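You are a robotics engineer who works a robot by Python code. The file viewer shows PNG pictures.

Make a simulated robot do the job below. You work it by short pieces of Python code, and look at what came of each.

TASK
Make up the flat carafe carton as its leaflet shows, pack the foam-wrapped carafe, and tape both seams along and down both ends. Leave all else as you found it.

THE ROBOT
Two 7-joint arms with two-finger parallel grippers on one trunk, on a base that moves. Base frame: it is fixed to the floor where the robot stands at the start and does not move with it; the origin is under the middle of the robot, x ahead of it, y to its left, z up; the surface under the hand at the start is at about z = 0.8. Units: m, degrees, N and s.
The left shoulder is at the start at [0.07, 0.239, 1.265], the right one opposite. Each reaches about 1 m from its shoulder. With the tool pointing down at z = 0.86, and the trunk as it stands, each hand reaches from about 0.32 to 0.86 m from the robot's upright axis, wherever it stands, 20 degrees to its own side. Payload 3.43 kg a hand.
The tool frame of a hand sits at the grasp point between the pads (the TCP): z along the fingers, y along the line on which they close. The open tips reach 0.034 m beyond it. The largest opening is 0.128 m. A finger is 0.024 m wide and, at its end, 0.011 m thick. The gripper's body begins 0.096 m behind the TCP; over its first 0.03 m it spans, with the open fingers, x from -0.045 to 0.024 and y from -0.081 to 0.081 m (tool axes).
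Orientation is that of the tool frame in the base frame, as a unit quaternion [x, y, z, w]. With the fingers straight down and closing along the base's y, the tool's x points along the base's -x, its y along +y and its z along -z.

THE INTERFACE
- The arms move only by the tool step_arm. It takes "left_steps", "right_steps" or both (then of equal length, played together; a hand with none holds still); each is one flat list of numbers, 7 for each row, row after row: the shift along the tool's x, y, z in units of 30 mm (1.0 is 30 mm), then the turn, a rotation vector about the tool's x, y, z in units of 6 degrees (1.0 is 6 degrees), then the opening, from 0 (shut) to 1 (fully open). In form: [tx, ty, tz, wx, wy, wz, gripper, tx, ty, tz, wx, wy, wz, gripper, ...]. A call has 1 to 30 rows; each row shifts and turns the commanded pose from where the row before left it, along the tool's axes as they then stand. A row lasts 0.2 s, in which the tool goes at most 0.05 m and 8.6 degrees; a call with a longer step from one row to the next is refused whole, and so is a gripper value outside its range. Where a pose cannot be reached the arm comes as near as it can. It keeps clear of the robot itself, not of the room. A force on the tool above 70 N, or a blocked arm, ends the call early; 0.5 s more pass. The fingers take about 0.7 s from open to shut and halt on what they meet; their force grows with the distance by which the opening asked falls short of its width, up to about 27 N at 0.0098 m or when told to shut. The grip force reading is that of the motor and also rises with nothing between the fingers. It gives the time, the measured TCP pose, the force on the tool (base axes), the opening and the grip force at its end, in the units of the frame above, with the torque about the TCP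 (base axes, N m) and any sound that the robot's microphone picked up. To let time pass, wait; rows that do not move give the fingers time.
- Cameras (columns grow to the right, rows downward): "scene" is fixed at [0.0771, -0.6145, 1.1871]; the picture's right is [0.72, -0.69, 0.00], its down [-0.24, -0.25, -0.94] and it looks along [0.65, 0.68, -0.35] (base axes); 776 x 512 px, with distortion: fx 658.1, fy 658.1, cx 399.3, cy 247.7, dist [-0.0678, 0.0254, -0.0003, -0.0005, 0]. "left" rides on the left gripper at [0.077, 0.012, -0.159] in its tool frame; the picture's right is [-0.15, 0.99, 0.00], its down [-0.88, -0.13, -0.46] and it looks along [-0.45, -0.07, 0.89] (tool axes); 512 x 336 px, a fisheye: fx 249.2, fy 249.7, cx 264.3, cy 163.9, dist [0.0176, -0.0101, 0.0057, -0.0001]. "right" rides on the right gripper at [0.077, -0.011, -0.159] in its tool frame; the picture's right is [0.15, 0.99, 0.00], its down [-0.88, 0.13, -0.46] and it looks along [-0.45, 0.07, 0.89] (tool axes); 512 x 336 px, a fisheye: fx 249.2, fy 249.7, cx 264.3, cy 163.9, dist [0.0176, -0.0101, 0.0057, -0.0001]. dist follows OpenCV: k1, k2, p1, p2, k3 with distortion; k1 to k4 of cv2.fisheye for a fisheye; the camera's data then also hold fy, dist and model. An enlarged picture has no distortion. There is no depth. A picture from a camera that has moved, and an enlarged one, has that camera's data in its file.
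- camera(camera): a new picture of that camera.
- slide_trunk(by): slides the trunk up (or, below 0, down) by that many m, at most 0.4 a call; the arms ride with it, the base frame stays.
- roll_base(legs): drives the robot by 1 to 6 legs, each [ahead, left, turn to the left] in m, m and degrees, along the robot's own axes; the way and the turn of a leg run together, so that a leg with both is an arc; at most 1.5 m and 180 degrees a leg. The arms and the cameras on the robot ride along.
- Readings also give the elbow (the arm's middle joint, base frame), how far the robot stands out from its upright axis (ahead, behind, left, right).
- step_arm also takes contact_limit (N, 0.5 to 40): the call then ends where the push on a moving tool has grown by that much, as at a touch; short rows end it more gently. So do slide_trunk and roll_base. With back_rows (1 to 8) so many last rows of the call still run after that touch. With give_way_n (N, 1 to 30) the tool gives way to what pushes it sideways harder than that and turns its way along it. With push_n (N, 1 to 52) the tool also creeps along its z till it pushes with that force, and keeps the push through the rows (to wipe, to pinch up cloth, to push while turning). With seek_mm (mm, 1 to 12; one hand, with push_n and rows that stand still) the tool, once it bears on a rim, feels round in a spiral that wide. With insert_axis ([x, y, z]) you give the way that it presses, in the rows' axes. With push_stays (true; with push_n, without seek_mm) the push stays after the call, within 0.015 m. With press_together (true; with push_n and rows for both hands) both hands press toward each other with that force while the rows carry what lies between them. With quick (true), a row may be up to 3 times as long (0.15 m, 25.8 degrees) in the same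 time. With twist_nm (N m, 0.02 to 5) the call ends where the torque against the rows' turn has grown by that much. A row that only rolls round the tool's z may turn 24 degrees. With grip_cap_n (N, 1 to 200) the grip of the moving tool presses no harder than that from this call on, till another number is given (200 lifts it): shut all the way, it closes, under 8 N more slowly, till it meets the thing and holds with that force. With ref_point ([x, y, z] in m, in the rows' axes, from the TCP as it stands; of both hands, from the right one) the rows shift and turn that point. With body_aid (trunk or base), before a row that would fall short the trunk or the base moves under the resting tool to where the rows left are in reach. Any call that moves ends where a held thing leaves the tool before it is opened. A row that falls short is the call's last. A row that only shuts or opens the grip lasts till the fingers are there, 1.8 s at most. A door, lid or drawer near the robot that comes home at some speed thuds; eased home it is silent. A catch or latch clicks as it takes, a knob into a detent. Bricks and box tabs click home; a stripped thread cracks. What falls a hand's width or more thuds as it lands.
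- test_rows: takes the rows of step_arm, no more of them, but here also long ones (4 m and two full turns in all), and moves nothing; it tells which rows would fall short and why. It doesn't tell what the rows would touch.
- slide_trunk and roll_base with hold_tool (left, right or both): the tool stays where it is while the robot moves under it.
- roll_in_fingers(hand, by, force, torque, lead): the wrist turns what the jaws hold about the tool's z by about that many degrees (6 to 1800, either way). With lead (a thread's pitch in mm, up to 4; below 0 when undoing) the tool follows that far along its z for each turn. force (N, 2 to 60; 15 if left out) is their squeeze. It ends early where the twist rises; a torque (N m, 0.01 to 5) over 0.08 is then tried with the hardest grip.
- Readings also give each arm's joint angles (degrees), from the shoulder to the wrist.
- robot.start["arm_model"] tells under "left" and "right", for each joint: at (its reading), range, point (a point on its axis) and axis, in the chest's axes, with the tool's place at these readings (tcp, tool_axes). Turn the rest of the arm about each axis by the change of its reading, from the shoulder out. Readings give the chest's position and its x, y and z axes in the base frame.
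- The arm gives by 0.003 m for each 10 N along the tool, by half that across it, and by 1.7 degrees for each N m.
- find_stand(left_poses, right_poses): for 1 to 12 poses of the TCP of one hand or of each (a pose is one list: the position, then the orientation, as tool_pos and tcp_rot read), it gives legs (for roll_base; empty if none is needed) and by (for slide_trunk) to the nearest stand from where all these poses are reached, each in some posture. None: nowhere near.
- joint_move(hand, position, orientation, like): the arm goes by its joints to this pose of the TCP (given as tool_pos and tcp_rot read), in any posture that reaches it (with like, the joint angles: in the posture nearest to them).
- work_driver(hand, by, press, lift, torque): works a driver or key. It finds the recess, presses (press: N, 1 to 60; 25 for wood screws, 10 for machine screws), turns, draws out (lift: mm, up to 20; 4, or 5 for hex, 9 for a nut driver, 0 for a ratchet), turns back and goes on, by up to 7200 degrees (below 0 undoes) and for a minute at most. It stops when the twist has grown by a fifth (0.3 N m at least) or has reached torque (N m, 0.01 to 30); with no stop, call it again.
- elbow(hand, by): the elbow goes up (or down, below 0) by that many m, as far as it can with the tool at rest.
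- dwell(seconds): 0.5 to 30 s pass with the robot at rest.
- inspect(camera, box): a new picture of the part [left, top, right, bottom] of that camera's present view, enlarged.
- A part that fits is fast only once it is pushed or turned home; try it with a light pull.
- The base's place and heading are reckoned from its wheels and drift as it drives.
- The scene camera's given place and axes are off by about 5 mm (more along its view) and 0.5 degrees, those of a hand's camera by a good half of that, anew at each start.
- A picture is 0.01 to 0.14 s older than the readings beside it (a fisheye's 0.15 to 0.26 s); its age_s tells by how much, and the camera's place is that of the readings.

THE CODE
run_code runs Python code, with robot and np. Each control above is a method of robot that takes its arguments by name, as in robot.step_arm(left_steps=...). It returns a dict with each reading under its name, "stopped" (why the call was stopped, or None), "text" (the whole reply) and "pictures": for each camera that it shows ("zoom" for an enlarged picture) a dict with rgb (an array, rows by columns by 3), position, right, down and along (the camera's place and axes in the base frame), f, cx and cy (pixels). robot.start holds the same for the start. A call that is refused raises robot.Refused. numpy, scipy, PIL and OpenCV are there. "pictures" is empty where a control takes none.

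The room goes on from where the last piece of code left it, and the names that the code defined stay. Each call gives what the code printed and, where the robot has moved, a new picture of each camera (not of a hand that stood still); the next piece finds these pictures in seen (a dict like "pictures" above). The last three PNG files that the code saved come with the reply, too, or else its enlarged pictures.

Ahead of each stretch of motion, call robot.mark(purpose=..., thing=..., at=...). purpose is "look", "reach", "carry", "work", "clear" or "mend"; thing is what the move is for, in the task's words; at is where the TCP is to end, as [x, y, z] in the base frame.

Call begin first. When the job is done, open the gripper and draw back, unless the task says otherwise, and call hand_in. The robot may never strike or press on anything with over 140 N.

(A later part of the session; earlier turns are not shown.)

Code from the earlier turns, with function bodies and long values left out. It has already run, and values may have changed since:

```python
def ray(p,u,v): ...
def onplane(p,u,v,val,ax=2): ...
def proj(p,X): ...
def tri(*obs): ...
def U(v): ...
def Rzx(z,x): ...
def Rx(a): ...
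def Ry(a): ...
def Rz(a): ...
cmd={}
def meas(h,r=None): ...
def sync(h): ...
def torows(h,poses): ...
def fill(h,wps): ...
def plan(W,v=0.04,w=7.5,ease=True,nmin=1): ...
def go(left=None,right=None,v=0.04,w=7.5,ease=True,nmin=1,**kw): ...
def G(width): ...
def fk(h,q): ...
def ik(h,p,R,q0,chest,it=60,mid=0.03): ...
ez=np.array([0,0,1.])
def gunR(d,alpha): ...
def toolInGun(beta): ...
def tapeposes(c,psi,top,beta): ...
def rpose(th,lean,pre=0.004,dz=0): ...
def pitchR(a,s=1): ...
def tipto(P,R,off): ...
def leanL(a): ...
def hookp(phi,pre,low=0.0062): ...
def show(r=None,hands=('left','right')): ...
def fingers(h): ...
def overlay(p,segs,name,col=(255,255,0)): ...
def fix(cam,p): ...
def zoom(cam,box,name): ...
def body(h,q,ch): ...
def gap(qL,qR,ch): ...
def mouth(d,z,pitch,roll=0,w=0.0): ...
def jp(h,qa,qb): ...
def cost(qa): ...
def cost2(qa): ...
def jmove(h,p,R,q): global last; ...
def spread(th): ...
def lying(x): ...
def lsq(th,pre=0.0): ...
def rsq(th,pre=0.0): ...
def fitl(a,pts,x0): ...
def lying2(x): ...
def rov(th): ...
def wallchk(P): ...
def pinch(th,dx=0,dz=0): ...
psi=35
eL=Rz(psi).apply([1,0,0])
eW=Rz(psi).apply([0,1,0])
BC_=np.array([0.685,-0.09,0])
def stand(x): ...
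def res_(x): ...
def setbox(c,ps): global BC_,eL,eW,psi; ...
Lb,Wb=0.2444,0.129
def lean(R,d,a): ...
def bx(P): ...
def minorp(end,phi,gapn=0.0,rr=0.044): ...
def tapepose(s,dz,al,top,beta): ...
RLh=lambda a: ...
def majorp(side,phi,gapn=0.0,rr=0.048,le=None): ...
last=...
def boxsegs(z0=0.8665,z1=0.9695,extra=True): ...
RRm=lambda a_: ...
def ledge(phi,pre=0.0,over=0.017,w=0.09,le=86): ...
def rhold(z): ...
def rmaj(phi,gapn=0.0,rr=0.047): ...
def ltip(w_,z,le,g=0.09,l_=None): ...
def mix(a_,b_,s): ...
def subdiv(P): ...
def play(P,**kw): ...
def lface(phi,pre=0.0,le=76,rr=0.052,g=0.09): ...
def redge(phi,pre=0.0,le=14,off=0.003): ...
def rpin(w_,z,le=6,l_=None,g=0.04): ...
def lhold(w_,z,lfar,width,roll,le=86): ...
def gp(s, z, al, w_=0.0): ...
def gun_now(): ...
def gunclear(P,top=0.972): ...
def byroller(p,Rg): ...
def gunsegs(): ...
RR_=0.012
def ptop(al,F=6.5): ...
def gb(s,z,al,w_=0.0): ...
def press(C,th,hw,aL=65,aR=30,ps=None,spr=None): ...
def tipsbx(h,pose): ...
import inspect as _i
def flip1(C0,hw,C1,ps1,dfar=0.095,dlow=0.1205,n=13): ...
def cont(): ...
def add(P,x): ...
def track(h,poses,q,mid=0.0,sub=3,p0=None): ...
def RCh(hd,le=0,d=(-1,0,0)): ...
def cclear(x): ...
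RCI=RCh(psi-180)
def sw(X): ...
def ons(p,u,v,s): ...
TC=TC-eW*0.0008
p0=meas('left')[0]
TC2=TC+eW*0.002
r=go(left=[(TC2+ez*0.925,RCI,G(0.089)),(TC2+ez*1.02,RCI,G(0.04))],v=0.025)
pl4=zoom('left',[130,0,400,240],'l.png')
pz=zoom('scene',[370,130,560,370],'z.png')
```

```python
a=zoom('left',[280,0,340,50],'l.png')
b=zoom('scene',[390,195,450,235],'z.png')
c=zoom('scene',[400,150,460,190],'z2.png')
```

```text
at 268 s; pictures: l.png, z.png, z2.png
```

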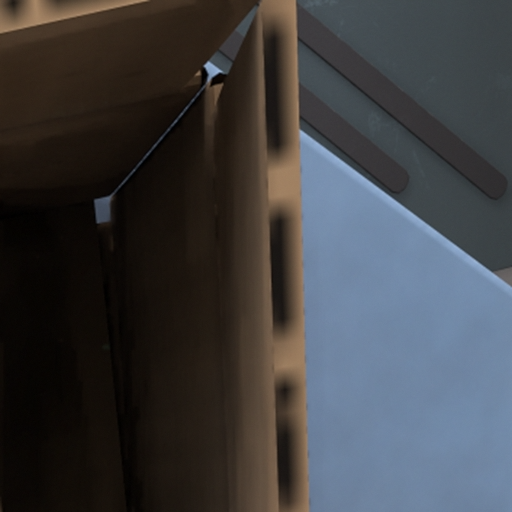

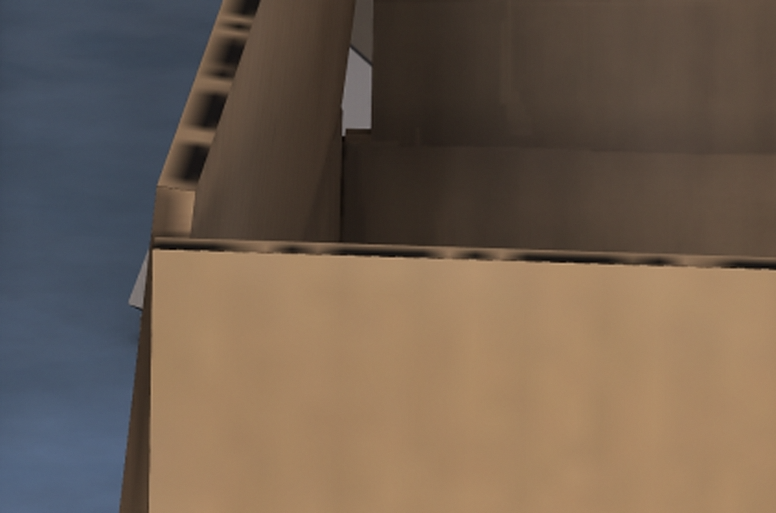

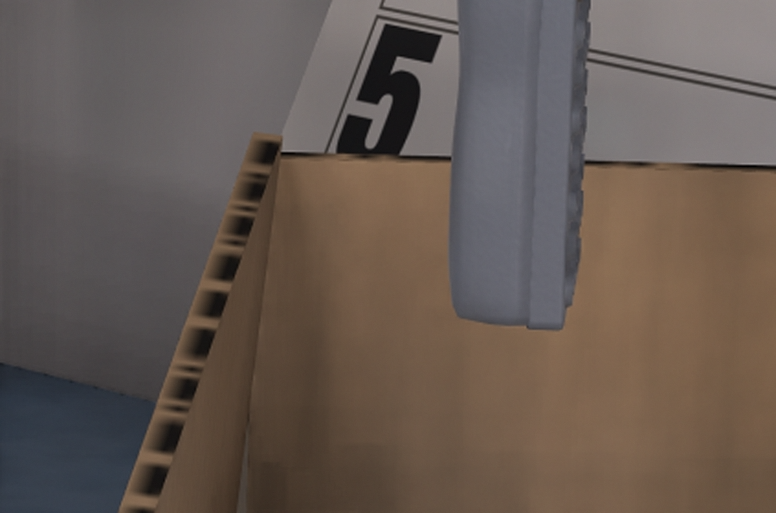

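```python
setbox(BC_+eW*0.0013-eL*0.001,39.4)
S=BC_-eW*0.002
robot.mark(purpose='work',thing='carton',at=list(map(float,S+ez*0.992)))
r=play({'left':[(S+ez*1.008,RCI,G(0.06)),(S+ez*0.995,RCI,G(0.075)),(S+ez*0.992,RCI,G(0.09)),(S+ez*0.992,RCI,G(0.124))]})
pz=zoom('scene',[370,130,560,370],'z1.png')
r=play({'left':[(S+ez*0.992,RCI,G(0.08))]},quiet=True)
pz=zoom('scene',[380,140,540,280],'z.png')
```

```text
t 269.5 {} 
  left [ 0.6815 -0.0969  0.9943] err mm [-1.2  0.9  2.3] rot [0.6 0.3 0.1] F [-1.3, 0.7, 5.3] M [0.13, 0.09, 0.02] w 0.1225 0.0 
     q [58.9, 13.7, -80.0, 101.0, 60.7, -97.6, 122.8] elb [0.6082, 0.2302, 1.2077]
  right [ 0.7287 -0.2381  0.9866] err mm [-1.3  1.   2.2] rot [0. 0. 0.] F [0.1, 0.7, -0.2] M [0.02, 0.03, -0.01] w 0.0207 0.2 
     q [89.2, 32.5, -127.1, 86.6, -49.7, 51.5, 79.7] elb [0.6169, -0.5254, 1.3958]
Traceback (most recent call last):
  File "code163", line 5, in <module>
    pz=zoom('scene',[370,130,560,370],'z1.png')
  File "code36", line 14, in zoom
    p=fix(cam,robot.inspect(camera=cam, box=[int(x) for x in box])['pictures']['zoom'])
  File "code36", line 7, in fix
    if cam=='scene': rt,dn=S['right'],S['down']
                           ~^^^^^^^^^
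IndexError: only integers, slices (`:`), ellipsis (`...`), numpy.newaxis (`None`) and integer or boolean arrays are valid indices
at 270 s; pictures: scene, left, 418_zoom.png
```

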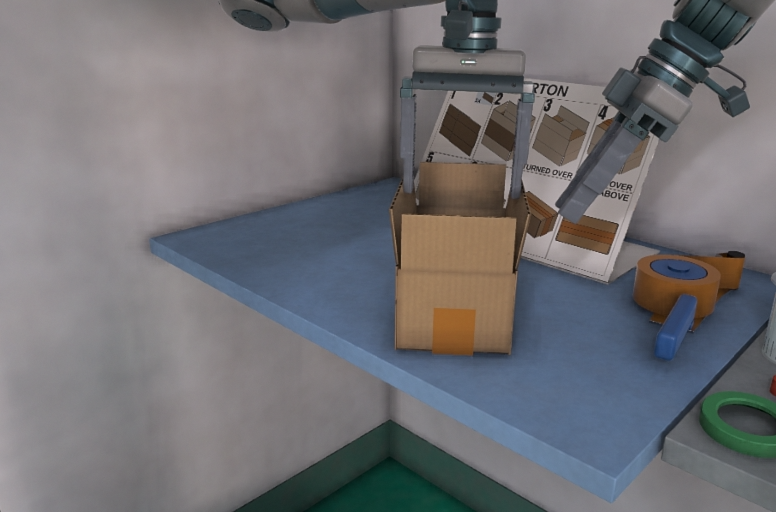

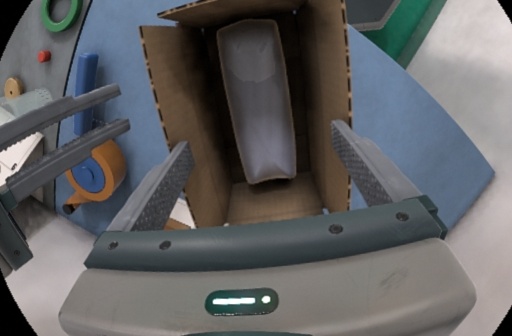

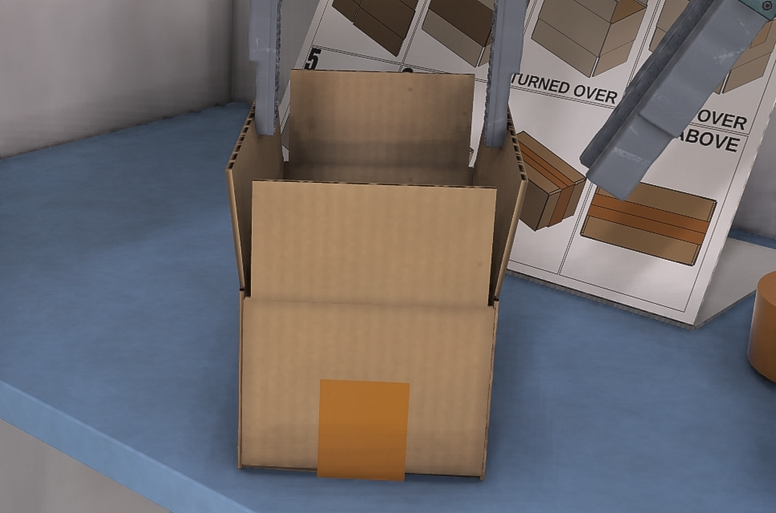

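```python
SP=S.copy(); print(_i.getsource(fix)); S=robot.start['pictures']['scene']
import types
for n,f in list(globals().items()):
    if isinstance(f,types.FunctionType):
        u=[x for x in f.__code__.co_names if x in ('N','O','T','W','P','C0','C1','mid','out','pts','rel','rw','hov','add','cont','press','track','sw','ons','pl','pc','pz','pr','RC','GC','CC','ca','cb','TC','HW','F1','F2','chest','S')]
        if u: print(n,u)
r=play({'left':[(SP+ez*0.992,RCI,G(0.09))]},quiet=True)
pz=zoom('scene',[380,140,540,280],'z.png')
```

```text
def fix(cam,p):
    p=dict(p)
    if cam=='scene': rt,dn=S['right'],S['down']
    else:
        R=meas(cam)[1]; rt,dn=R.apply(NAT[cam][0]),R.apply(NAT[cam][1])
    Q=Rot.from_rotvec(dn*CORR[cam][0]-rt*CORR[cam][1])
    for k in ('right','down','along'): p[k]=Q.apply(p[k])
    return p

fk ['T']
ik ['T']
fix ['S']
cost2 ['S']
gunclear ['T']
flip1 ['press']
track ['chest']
at 270 s; pictures: scene, left, z.png
```

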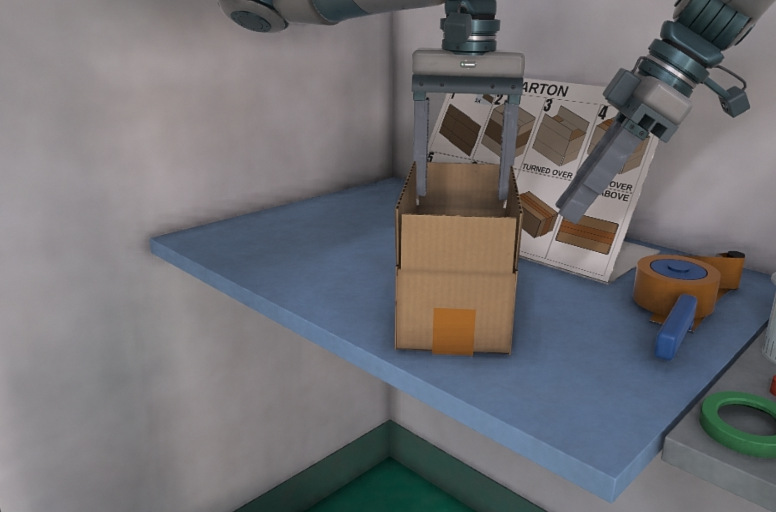

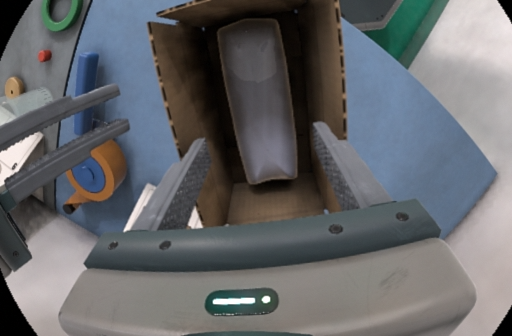

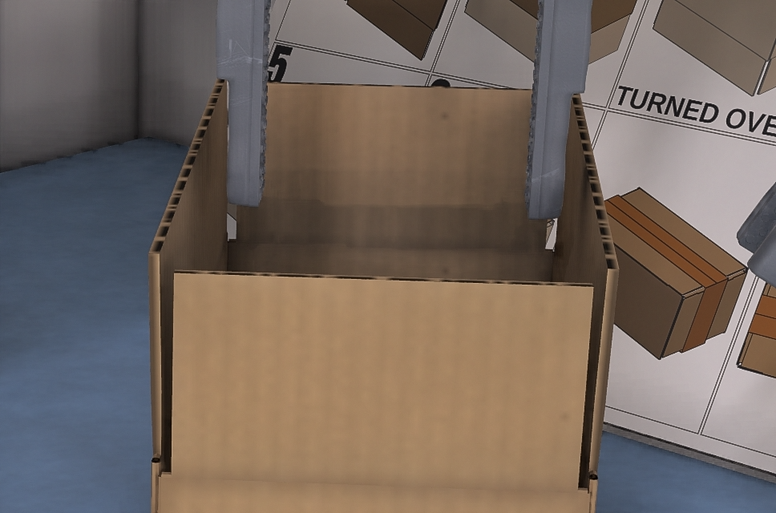

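```python
ZM=0.905; ZJ=0.9095; TOP=0.911; ZR=TOP+RR_
def mnear(phi,gap=0.0,rr=0.053,w_=-0.026,le=12):
    t=np.radians(phi); v=eL*np.sin(t)+ez*np.cos(t); n=-eL*np.cos(t)+ez*np.sin(t); R=RRm(le)
    X=BC_-eL*(Lb/2-0.0015)+eW*(w_-0.012)+ez*(ZM-0.0015)+v*rr+n*(0.0033+gap)+ez*0.011*max(0,np.tan(t-np.pi/2) if phi>90 else 0)
    return (tipto(X,R,[0.012,0.064,0.034]),R,1.0)
def mfar(phi,gap=0.0,rr=0.044,w_=0.016,le=30):
    t=np.radians(phi); v=-eL*np.sin(t)+ez*np.cos(t); n=eL*np.cos(t)+ez*np.sin(t); R=RLh(le)
    X=BC_+eL*(Lb/2-0.0015)+eW*w_+ez*(ZM-0.0015)+v*rr+n*(0.0033+gap)+ez*0.022*(np.tan(t-np.pi/2) if phi>90 else 0)
    return (tipto(X,R,[-0.012,0.011,0.034]),R,0.0)
up=lambda x,d:(x[0]+ez*d,x[1],x[2])
sh=lambda x,d:(x[0]+np.array(d),x[1],x[2])
Wa={'left':[(SP+ez*1.022,RCI,G(0.06)),up(mix((SP+ez*0.992,RCI,0),mfar(0,0.012),0.55),0.04),up(mfar(0,0.012),0.035),mfar(0,0.012)],
    'right':[mix(cmd['right'],up(cmd['right'],0.035),0.4),(cmd['right'][0]+ez*0.038+eW*0.015,RRm(25),0.7),up(mnear(0,0.012),0.03),mnear(0,0.012)]}
Pa=plan(Wa,v=0.03,w=8)
ph=[(0,0),(7,7),(17,17),(28,28),(40,38),(54,47),(68,55),(81,64),(92,74),(97,84),(98,92),(98,96)]
Pb={'left':[mfar(a_) for a_,b_ in ph],'right':[mnear(b_) for a_,b_ in ph]}
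for x,y in zip(Pa['left'],Pa['right']):
    A=tipsbx('left',x)-BC_;B=tipsbx('right',y)-BC_
    print(np.round([(A@eL).min(),(A@eL).max(),(A@eW).max(),A[:,2].min()],3),np.round([(B@eL).min(),(B@eW).min(),(B@eW).max(),B[:,2].min()],3))
r=play({h:Pa[h]+Pb[h] for h in Pa},test=True)
```

```text
[-0.012  0.012  0.048  0.973] [-0.074 -0.135 -0.114  0.955]
[-0.013  0.013  0.038  0.988] [-0.075 -0.135 -0.114  0.964]
[-0.014  0.021  0.034  0.988] [-0.08  -0.135 -0.113  0.97 ]
[-0.008  0.033  0.031  0.988] [-0.086 -0.134 -0.113  0.975]
[0.003 0.047 0.027 0.989] [-0.091 -0.132 -0.111  0.98 ]
[0.018 0.062 0.024 0.989] [-0.096 -0.13  -0.109  0.983]
[0.035 0.076 0.022 0.989] [-0.101 -0.128 -0.106  0.985]
[0.053 0.088 0.019 0.99 ] [-0.106 -0.125 -0.103  0.986]
[0.068 0.099 0.018 0.99 ] [-0.111 -0.12  -0.098  0.986]
[0.083 0.114 0.018 0.99 ] [-0.118 -0.105 -0.083  0.986]
[0.101 0.13  0.019 0.989] [-0.126 -0.084 -0.061  0.986]
[0.117 0.144 0.019 0.987] [-0.134 -0.062 -0.039  0.986]
[0.129 0.154 0.018 0.985] [-0.142 -0.044 -0.021  0.986]
[0.136 0.158 0.016 0.983] [-0.147 -0.038 -0.014  0.986]
[0.136 0.158 0.016 0.962] [-0.147 -0.038 -0.015  0.969]
[0.136 0.158 0.016 0.948] [-0.147 -0.038 -0.015  0.957]
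every row is in reach
at 270 s; pictures: scene
```

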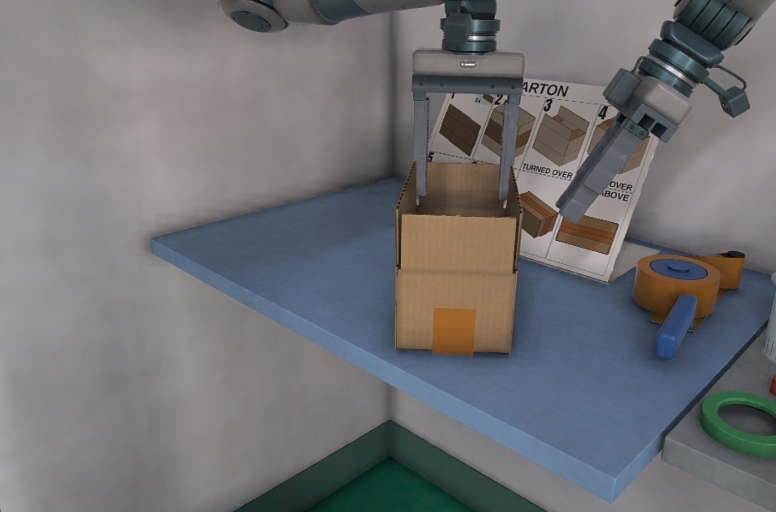

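```python
robot.mark(purpose='reach',thing='carton',at=list(map(float,Pa['right'][-1][0])))
r=play(Pa)
a=zoom('left',[110,0,460,250],'l.png'); overlay(a,boxsegs(0.9085,0.973,False)+fingers('left'),'l.png')
b=zoom('right',[30,0,400,250],'r.png'); overlay(b,boxsegs(0.9085,0.973,False)+fingers('right'),'r.png')
```

```text
t 275.0 {} 
  left [0.7804 0.015  0.9861] err mm [-0.2  0.4  3.2] rot [ 0.3  0.1 -0.1] F [-0.4, -0.3, 0.2] M [0.0, -0.02, -0.02] w 0.0 21.3 
     q [23.7, 15.7, -26.0, 106.5, 35.4, -90.6, 165.2] elb [0.436, 0.2627, 1.0507]
  right [ 0.6461 -0.168   0.9945] err mm [-0.8 -0.3  2.2] rot [ 0.2 -0.  -0. ] F [-0.4, 0.1, -0.1] M [-0.01, 0.04, 0.0] w 0.1276 0.0 
     q [91.2, 27.0, -124.8, 112.4, -93.2, 49.2, 133.3] elb [0.6384, -0.4893, 1.411]
at 275 s; pictures: scene, right, left, l.png, r.png
```

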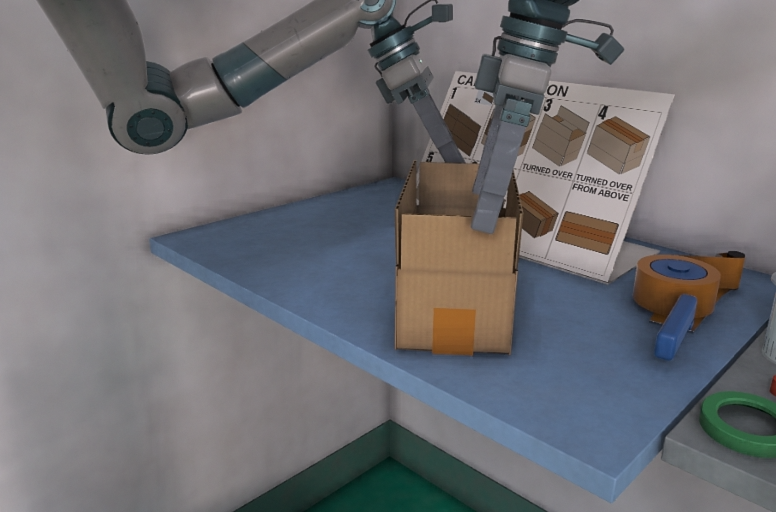

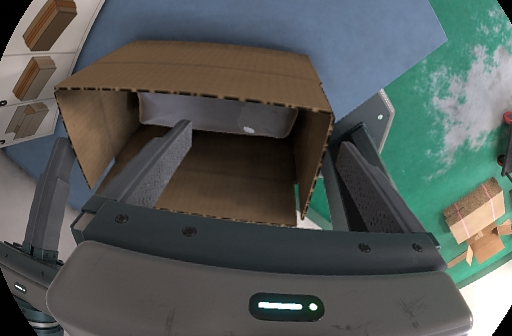

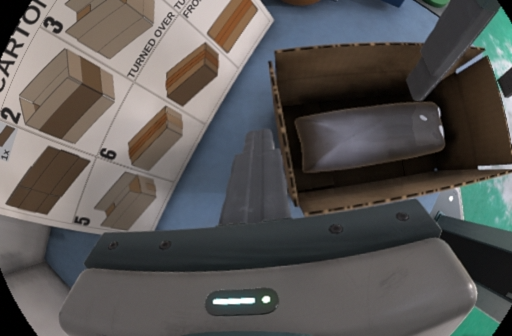

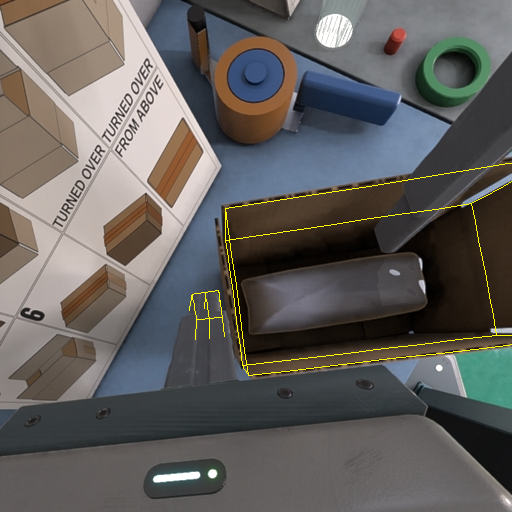

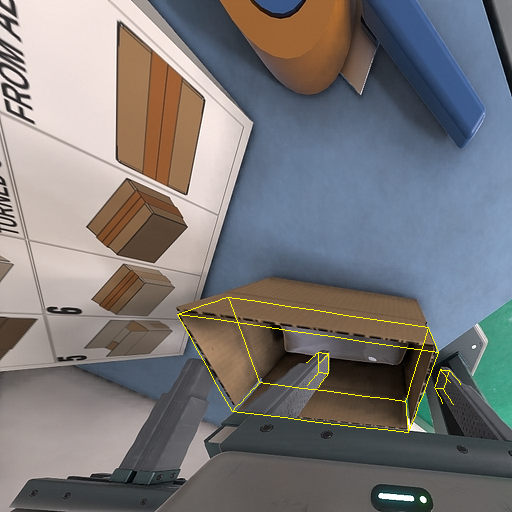

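```python
setbox(BC_+eL*0.0015,psi)
ph=[(0,0),(7,7),(17,17),(28,28),(40,38),(54,47),(68,55),(81,64),(92,74),(97,84),(98,92),(98,96)]
Pb={'left':[mfar(a_) for a_,b_ in ph],'right':[mnear(b_) for a_,b_ in ph]}
robot.mark(purpose='work',thing='carton',at=list(map(float,Pb['right'][-1][0])))
r=play(Pb)
a=zoom('left',[150,20,500,250],'l.png'); overlay(a,boxsegs(0.9085,0.973,False),'l.png')
b=zoom('right',[80,20,440,250],'r.png'); overlay(b,boxsegs(0.9085,0.973,False),'r.png')
pz=zoom('scene',[370,130,560,370],'z.png')
```

```text
t 277.8 {} 
  left [ 0.7361 -0.021   0.9407] err mm [0.1 1.1 1.5] rot [ 0.   0.1 -0.1] F [-0.9, -0.3, 2.7] M [-0.07, -0.03, 0.0] w 0.0 21.0 
     q [12.7, 3.4, -17.9, 108.5, 22.4, -92.6, 154.3] elb [0.3632, 0.177, 1.0144]
  right [ 0.7017 -0.1233  0.9408] err mm [0.8 0.  2.6] rot [0.1 0.3 0. ] F [-1.3, 0.5, 3.8] M [-0.08, 0.1, -0.08] w 0.1279 0.2 
     q [84.5, 18.7, -122.6, 95.0, -87.4, 49.1, 123.8] elb [0.6522, -0.4281, 1.3671]
at 278 s; pictures: scene, right, left, l.png, r.png, z.png
```

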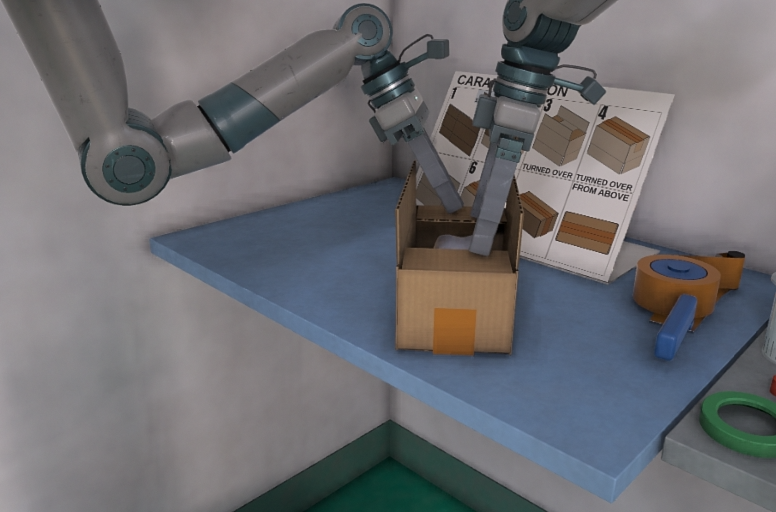

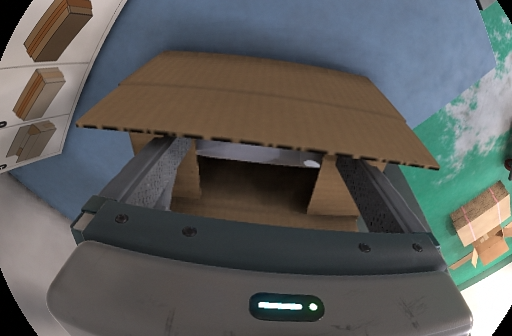

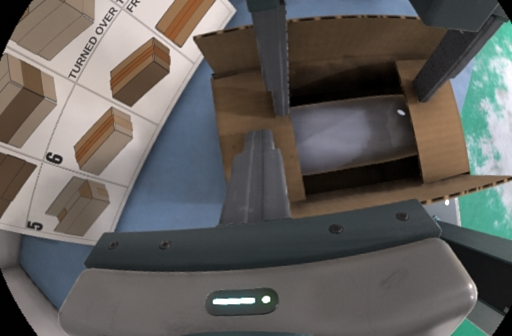

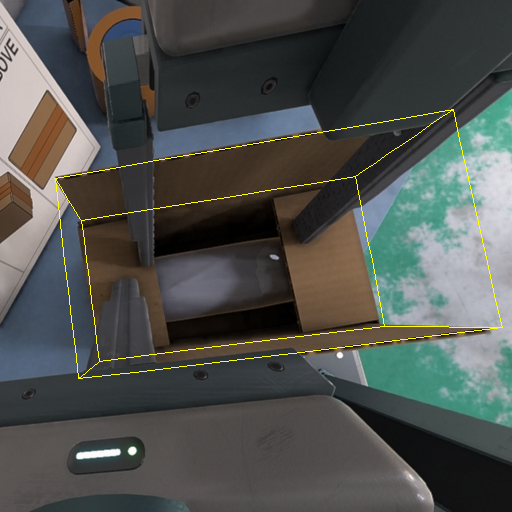

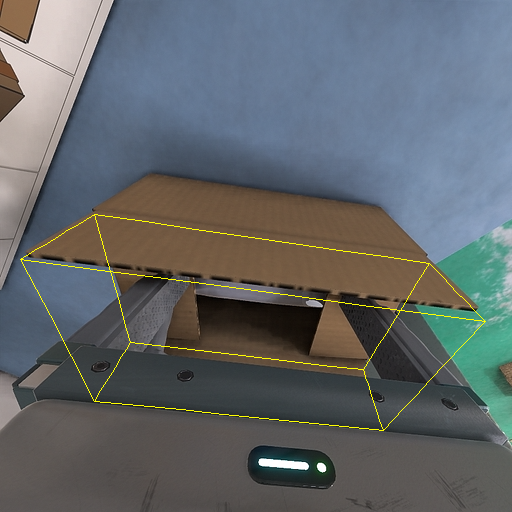

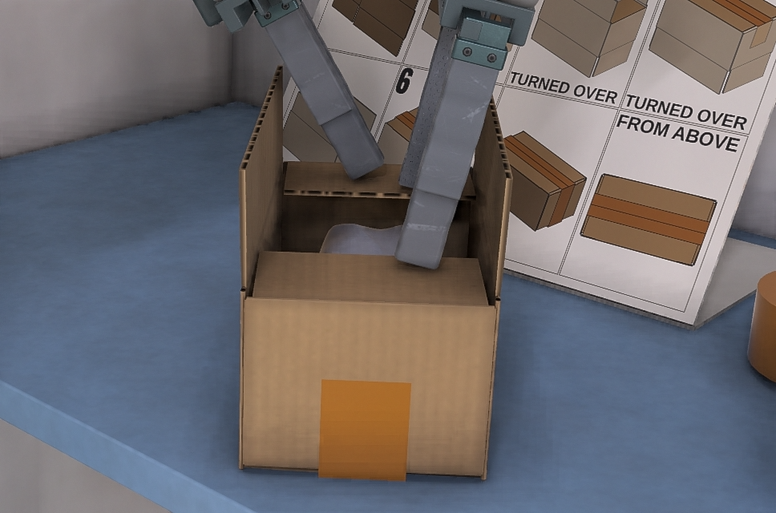

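```python
setbox(BC_+eL*0.001-eW*0.001,psi+0.3)
L0=ledge(0,-0.006); lu=up(cmd['left'],0.08)
rdn=up(cmd['right'],-0.006)
mm=mix(lu,up(L0,0.008),0.5); mm=(mm[0]+ez*0.012+eL*0.015,mm[1],mm[2])
Wa={'left':[sh(up(cmd['left'],0.035),eW*0.003),sh(lu,eW*0.012),mm,up(L0,0.004)],'right':[rdn,rdn,rdn,rdn]}
Pa=plan(Wa,v=0.03,w=7.5)
def fingpts(x):
    p,R,g=x; w=g*0.128
    return np.array([p+R.apply([a_,s*(w/2+0.005),z]) for a_ in(-.012,.012) for s in(-1,1) for z in np.linspace(-0.09,0.034,25)])
for x in Pa['left']:
    A=fingpts(x)-BC_; print(np.round(np.maximum(abs(A@eW-0.0655)-0.002,A[:,2]-0.9735).min(),3),end=' ')
Pb={'left':[ledge(a_,0.002) for a_ in (0,10,20,30,40,50,60,70,80,88)]}; Pb['right']=[rdn]*10
r=play({h:Pa[h]+Pb[h] for h in Pa},test=True)
if 'every row is in reach' in r['text']:
    robot.mark(purpose='reach',thing='carton',at=list(map(float,L0[0])))
    r=play(Pa)
    pz=zoom('scene',[360,130,560,370],'z.png'); overlay(pz,boxsegs(0.9085,0.973,False),'z.png')
```

```text
0.009 0.016 0.025 0.027 0.026 0.027 0.025 0.026 0.022 0.017 0.012 0.009 every row is in reach
t 280.7 {} 
  left [ 0.5991 -0.0552  0.9993] err mm [-0.8  1.6  2.6] rot [ 0.3 -0.   0.1] F [0.1, 0.9, -0.1] M [0.03, 0.01, -0.02] w 0.0902 0.1 
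     q [-21.2, 7.3, -12.3, 118.3, 77.2, -37.1, 105.4] elb [0.117, 0.2096, 1.01]
  right [ 0.7007 -0.1225  0.936 ] err mm [-0.2  0.8  3.8] rot [0.2 0.2 0. ] F [-2.1, 0.7, 5.8] M [-0.05, 0.12, -0.08] w 0.128 0.4 
     q [83.9, 18.6, -122.7, 94.3, -87.6, 48.8, 123.4] elb [0.653, -0.4304, 1.3574]
at 281 s; pictures: scene, right, left, z.png
```

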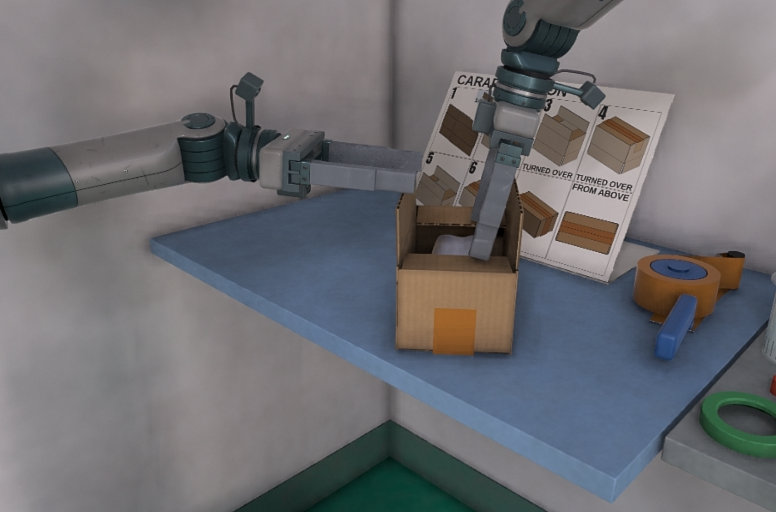

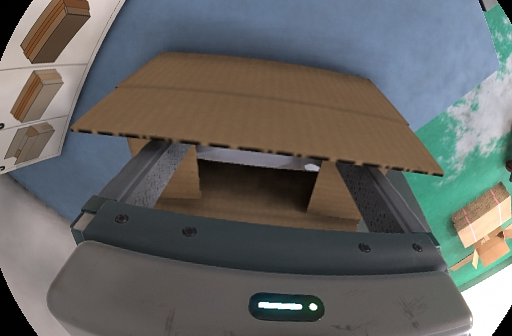

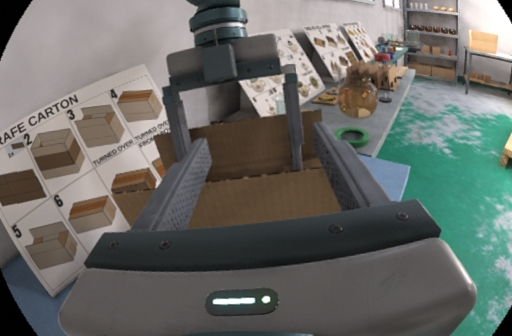

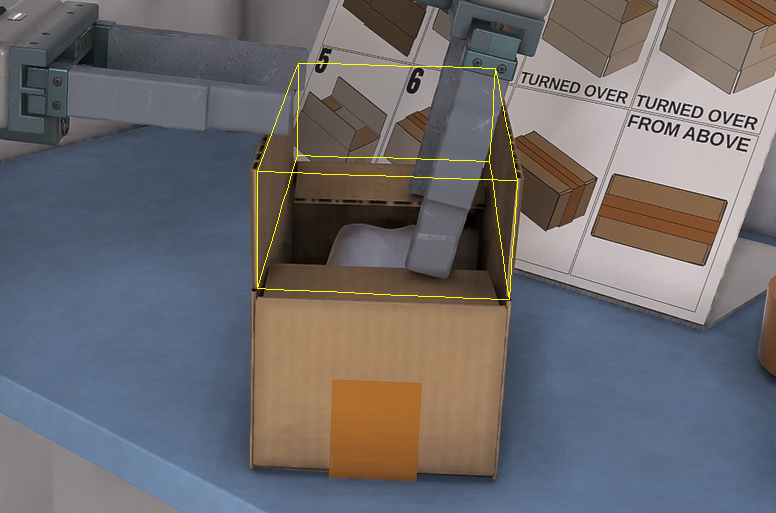

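```python
setbox(BC_+eW*0.0008,psi)
robot.mark(purpose='work',thing='carton',at=list(map(float,ledge(90)[0])))
r=play({'left':[ledge(0,-0.001),ledge(0,0.004),ledge(0,0.005)]},quiet=True); print(last['left_force'])
if 2<last['left_force'][2]<16:
    r=play({'left':[ledge(a_,0.005) for a_ in (6,15,25,35,45)]})
pz=zoom('scene',[360,130,560,370],'z.png'); overlay(pz,boxsegs(0.806,0.9085,False),'z.png')
```

```text
[0.8, 0.2, 7.8]
t 283.0 {} 
  left [ 0.6305 -0.0905  0.9691] err mm [0.9 2.  4.3] rot [-0.2 -0.2 -0.1] F [0.1, 3.1, 6.7] M [-0.06, 0.01, -0.01] w 0.0901 0.0 
     q [-16.5, 3.8, -15.1, 109.7, 78.8, -35.2, 100.1] elb [0.1495, 0.1843, 1.0002]
  right [ 0.7007 -0.1225  0.9359] err mm [-0.2  0.8  3.7] rot [0.2 0.2 0. ] F [-2.0, -0.6, 4.3] M [-0.09, 0.12, -0.03] w 0.128 0.5 
     q [83.9, 18.6, -122.7, 94.3, -87.6, 48.8, 123.4] elb [0.6514, -0.4287, 1.3572]
at 283 s; pictures: scene, left, z.png
```

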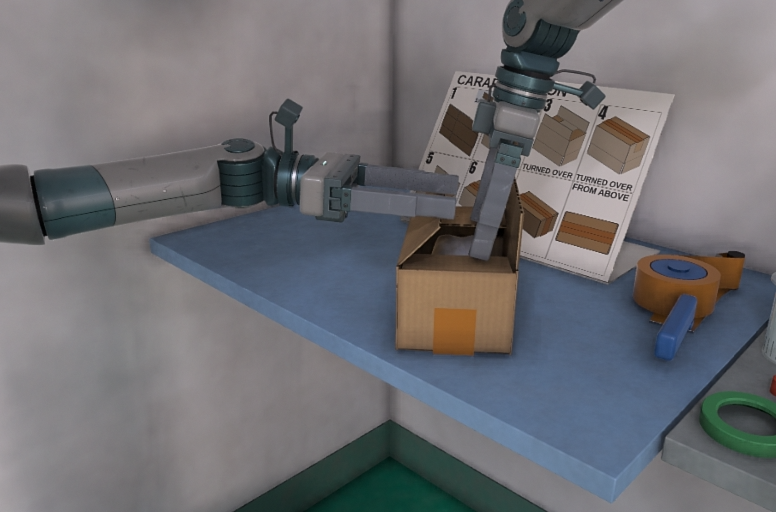

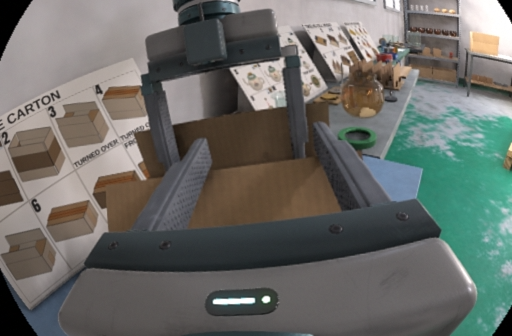

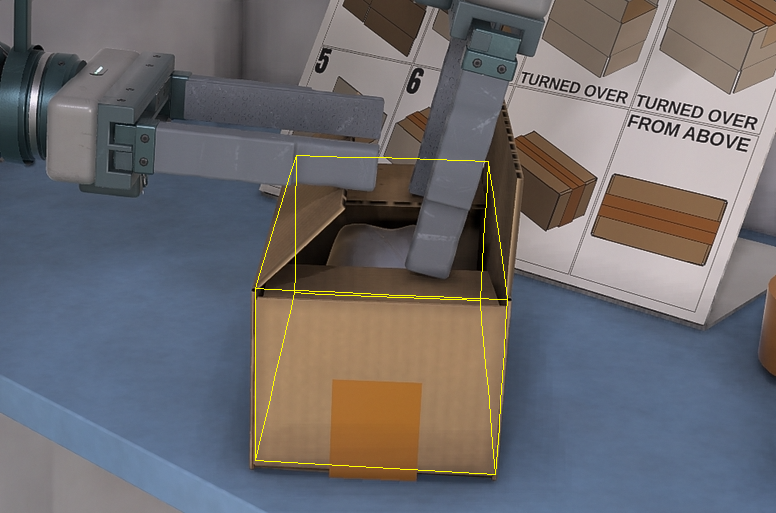

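```python
print(sw(cmd['left'][0]+cmd['left'][1].apply([-0.012,0,0.034])))
r=play({'left':[ltip(0.001,0.943,86),ltip(0.001,0.933,86),ltip(0.004,0.923,86),ltip(0.009,0.915,86),ltip(0.012,0.909,86),ltip(0.012,0.903,86)]})
pz=zoom('scene',[360,130,560,370],'z.png'); overlay(pz,boxsegs(0.806,0.9085,False),'z.png')
```

```text
[-0.04    0.0031  0.9505]
t 284.7 {} 
  left [ 0.6226 -0.0846  0.9221] err mm [-1.3  1.   4.8] rot [-0.3 -0.3 -0. ] F [-0.2, 0.8, 7.1] M [-0.23, -0.15, -0.02] w 0.0902 0.0 
     q [-16.7, 3.5, -13.8, 101.6, 91.1, -35.9, 85.3] elb [0.1519, 0.178, 1.0017]
  right [ 0.7009 -0.1224  0.9359] err mm [0.  0.9 3.7] rot [ 0.3  0.  -0. ] F [-0.9, 0.0, 4.2] M [-0.02, 0.05, -0.06] w 0.1275 0.1 
     q [83.9, 18.6, -122.7, 94.3, -87.8, 48.7, 123.5] elb [0.6544, -0.4277, 1.3599]
at 285 s; pictures: scene, left, z.png
```

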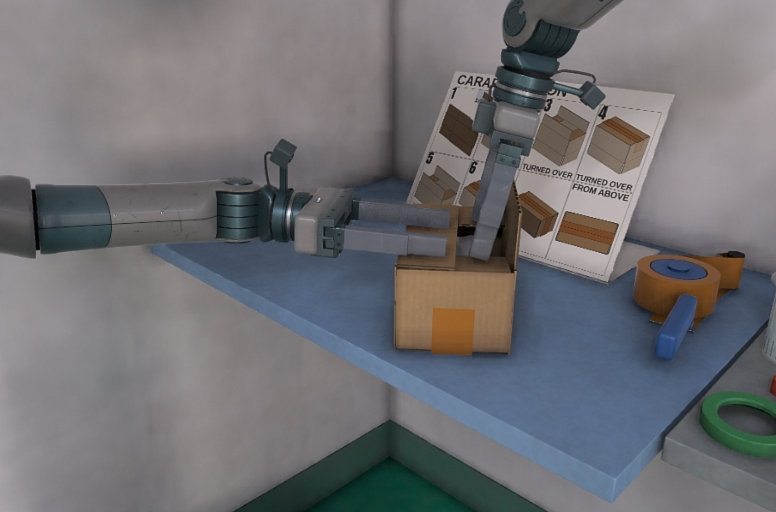

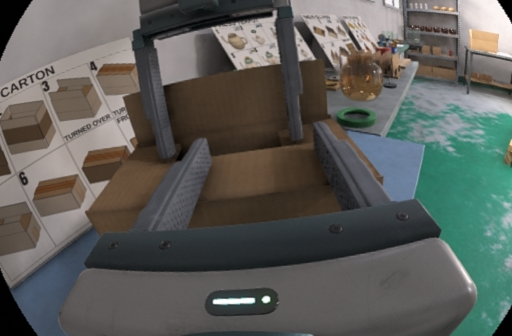

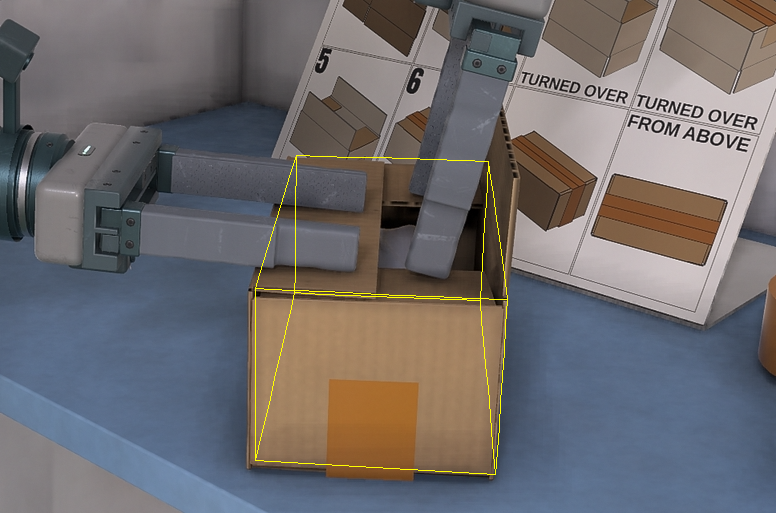

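```python
setbox(BC_+eW*0.002,psi)
R0_=rmaj(0,0.008); ru=up(cmd['right'],0.088); lp=up(cmd['left'],-0.005)
Wa={'right':[up(cmd['right'],0.04),sh((ru[0],RRm(13),0.8),-eW*0.004),up(mix(ru,up(R0_,0.03),0.9),0.003),R0_],'left':[lp]*4}
Pa=plan(Wa,v=0.028,w=7.5)
d=[]
for x in Pa['right']:
    A=fingpts(x)-BC_; d.append(np.maximum(abs(A@eW+0.0655)-0.002,A[:,2]-0.9735).min())
print(np.round(d,3))
Pb={'right':[rmaj(a_) for a_ in (0,10,20,30,40,50,60,70,80,88)]}; Pb['left']=[lp]*10
r=play({h:Pa[h]+Pb[h] for h in Pa},test=True)
if 'every row is in reach' in r['text'] and min(d)>0.005:
    robot.mark(purpose='reach',thing='carton',at=list(map(float,R0_[0])))
    r=play(Pa)
    pz=zoom('scene',[360,130,560,370],'z.png'); overlay(pz,boxsegs(0.806,0.9085,False),'z.png')
```

```text
[0.008 0.012 0.017 0.019 0.012 0.01  0.019 0.007 0.008]
every row is in reach
t 287.9 {} 
  left [ 0.6222 -0.0855  0.921 ] err mm [-1.7  0.1  8.7] rot [-1.2 -1.1 -0. ] F [-0.7, -0.1, 19.4] M [-0.61, -0.33, 0.0] w 0.0902 0.0 
     q [-16.7, 2.9, -13.4, 100.6, 93.3, -36.6, 82.6] elb [0.1521, 0.178, 1.0032]
  right [ 0.715  -0.1981  0.9858] err mm [-1.5 -0.9  0.8] rot [ 0.1 -0.1  0. ] F [-0.2, 0.1, 0.9] M [-0.01, 0.01, -0.01] w 0.0396 0.0 
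     q [81.7, 32.8, -113.4, 90.5, -66.3, 56.0, 94.4] elb [0.6137, -0.5258, 1.3548]
at 288 s; pictures: scene, right, z.png
```

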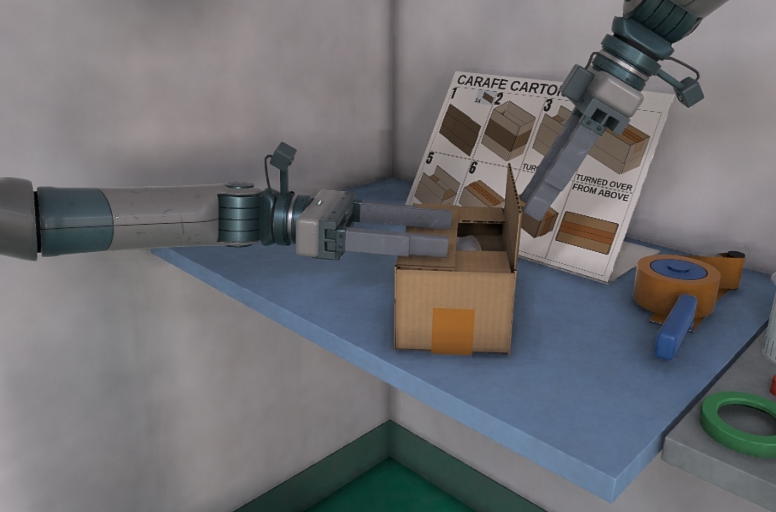

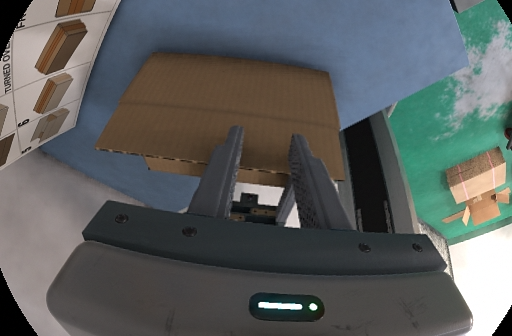

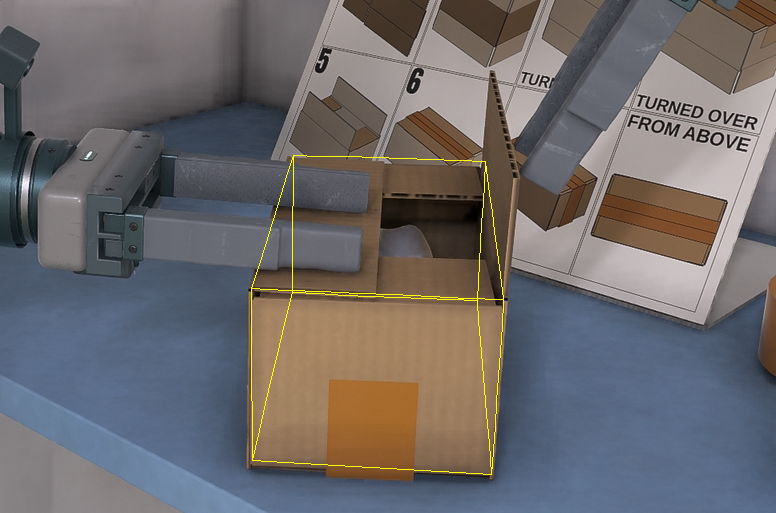

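```python
robot.mark(purpose='work',thing='carton',at=list(map(float,rmaj(90)[0])))
r=play({'right':[rmaj(a_,-0.001) for a_ in (-2,6,16,27,38,49,60,70)]})
pz=zoom('scene',[360,150,560,370],'z.png'); overlay(pz,boxsegs(0.806,0.9085,False),'z.png')
```

```text
t 289.9 {} 
  left [ 0.6221 -0.0856  0.921 ] err mm [-1.8  0.   8.7] rot [-1.1 -1.1 -0.1] F [-0.1, -0.1, 19.6] M [-0.6, -0.33, -0.01] w 0.0902 0.0 
     q [-16.7, 2.9, -13.4, 100.6, 93.4, -36.6, 82.6] elb [0.1492, 0.1732, 1.0015]
  right [ 0.6726 -0.1471  0.9616] err mm [ 1.3 -4.3  2.6] rot [-0.  -0.1  0.3] F [3.7, -3.3, 3.3] M [-0.11, -0.06, 0.06] w 0.0396 0.6 
     q [85.0, 25.1, -121.3, 100.9, -84.3, 48.0, 119.5] elb [0.6384, -0.4753, 1.3716]
at 290 s; pictures: scene, right, z.png
```

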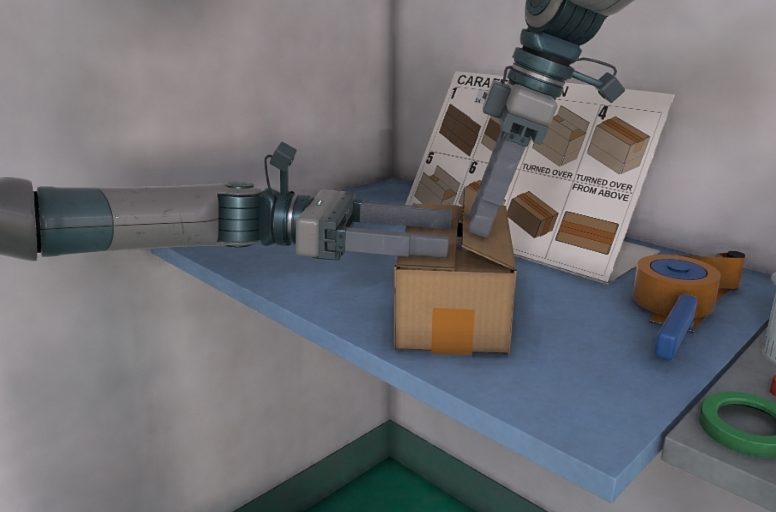

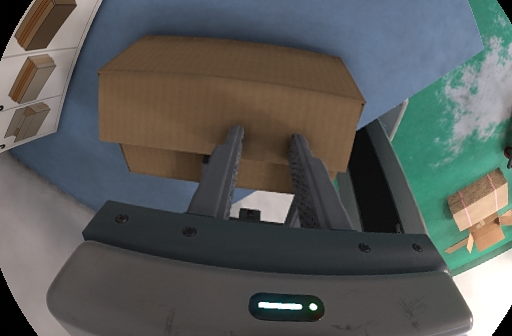

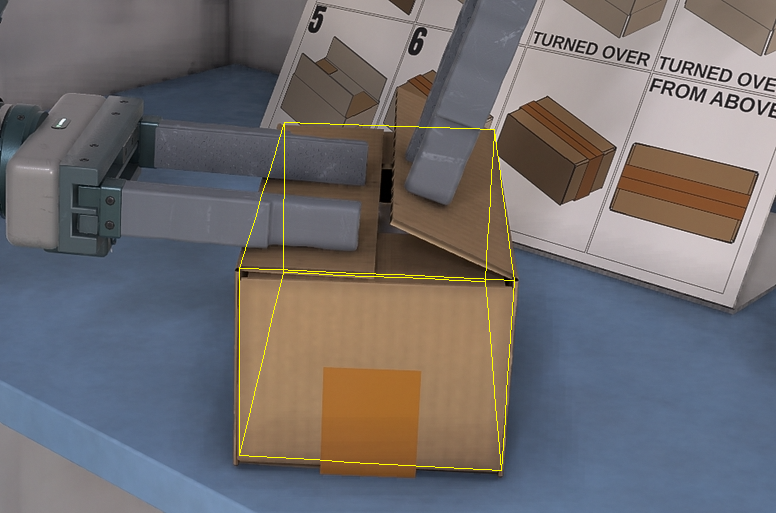

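```python
r=play({'right':[rmaj(79,-0.001),rmaj(87,-0.002),rmaj(90,-0.005,0.046),rmaj(90,-0.0075,0.045)]})
if 5<last['right_force'][2]<25:
    robot.mark(purpose='work',thing='carton',at=list(map(float,ltip(-0.022,0.902,88)[0])))
    r=play({'left':[ltip(0.012,0.907,86),ltip(0.010,0.913,86.5),ltip(-0.003,0.913,87),ltip(-0.016,0.913,88),ltip(-0.022,0.911,88),ltip(-0.022,0.902,88)]})
pz=zoom('scene',[360,150,560,370],'z.png'); overlay(pz,boxsegs(0.806,0.9085,False),'z2.png')
```

```text
t 291.2 {} 
  left [ 0.6217 -0.0853  0.921 ] err mm [-2.2  0.3  8.7] rot [-1.1 -1.1 -0.1] F [-0.3, 0.8, 19.2] M [-0.53, -0.33, -0.04] w 0.0902 0.1 
     q [-16.6, 2.9, -13.4, 100.5, 93.3, -36.6, 82.6] elb [0.153, 0.1781, 1.0027]
  right [ 0.6691 -0.1413  0.9445] err mm [-0.1 -1.1  4.8] rot [ 0.1 -0.2  0. ] F [0.7, -2.0, 11.1] M [-0.14, 0.05, -0.01] w 0.0396 0.4 
     q [84.4, 22.9, -123.0, 100.8, -89.1, 47.3, 124.8] elb [0.6432, -0.4568, 1.3675]
t 292.8 {} 
  left [ 0.6427 -0.1085  0.9217] err mm [-1.3  1.4  6.5] rot [-0.2 -0.2 -0.2] F [-2.5, 2.8, 13.7] M [-0.19, -0.03, 0.04] w 0.0902 0.0 
     q [-13.7, 0.7, -14.4, 97.2, 93.2, -36.1, 81.5] elb [0.1721, 0.1605, 0.9958]
  right [ 0.6691 -0.1412  0.9445] err mm [-0.1 -1.   4.8] rot [-0.1 -0.1  0.1] F [-0.2, -2.7, 9.5] M [-0.15, 0.0, 0.01] w 0.0396 0.2 
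     q [84.4, 22.8, -123.1, 100.9, -89.2, 47.3, 125.0] elb [0.6424, -0.4588, 1.3672]
at 293 s; pictures: scene, right, left, z.png, z2.png
```

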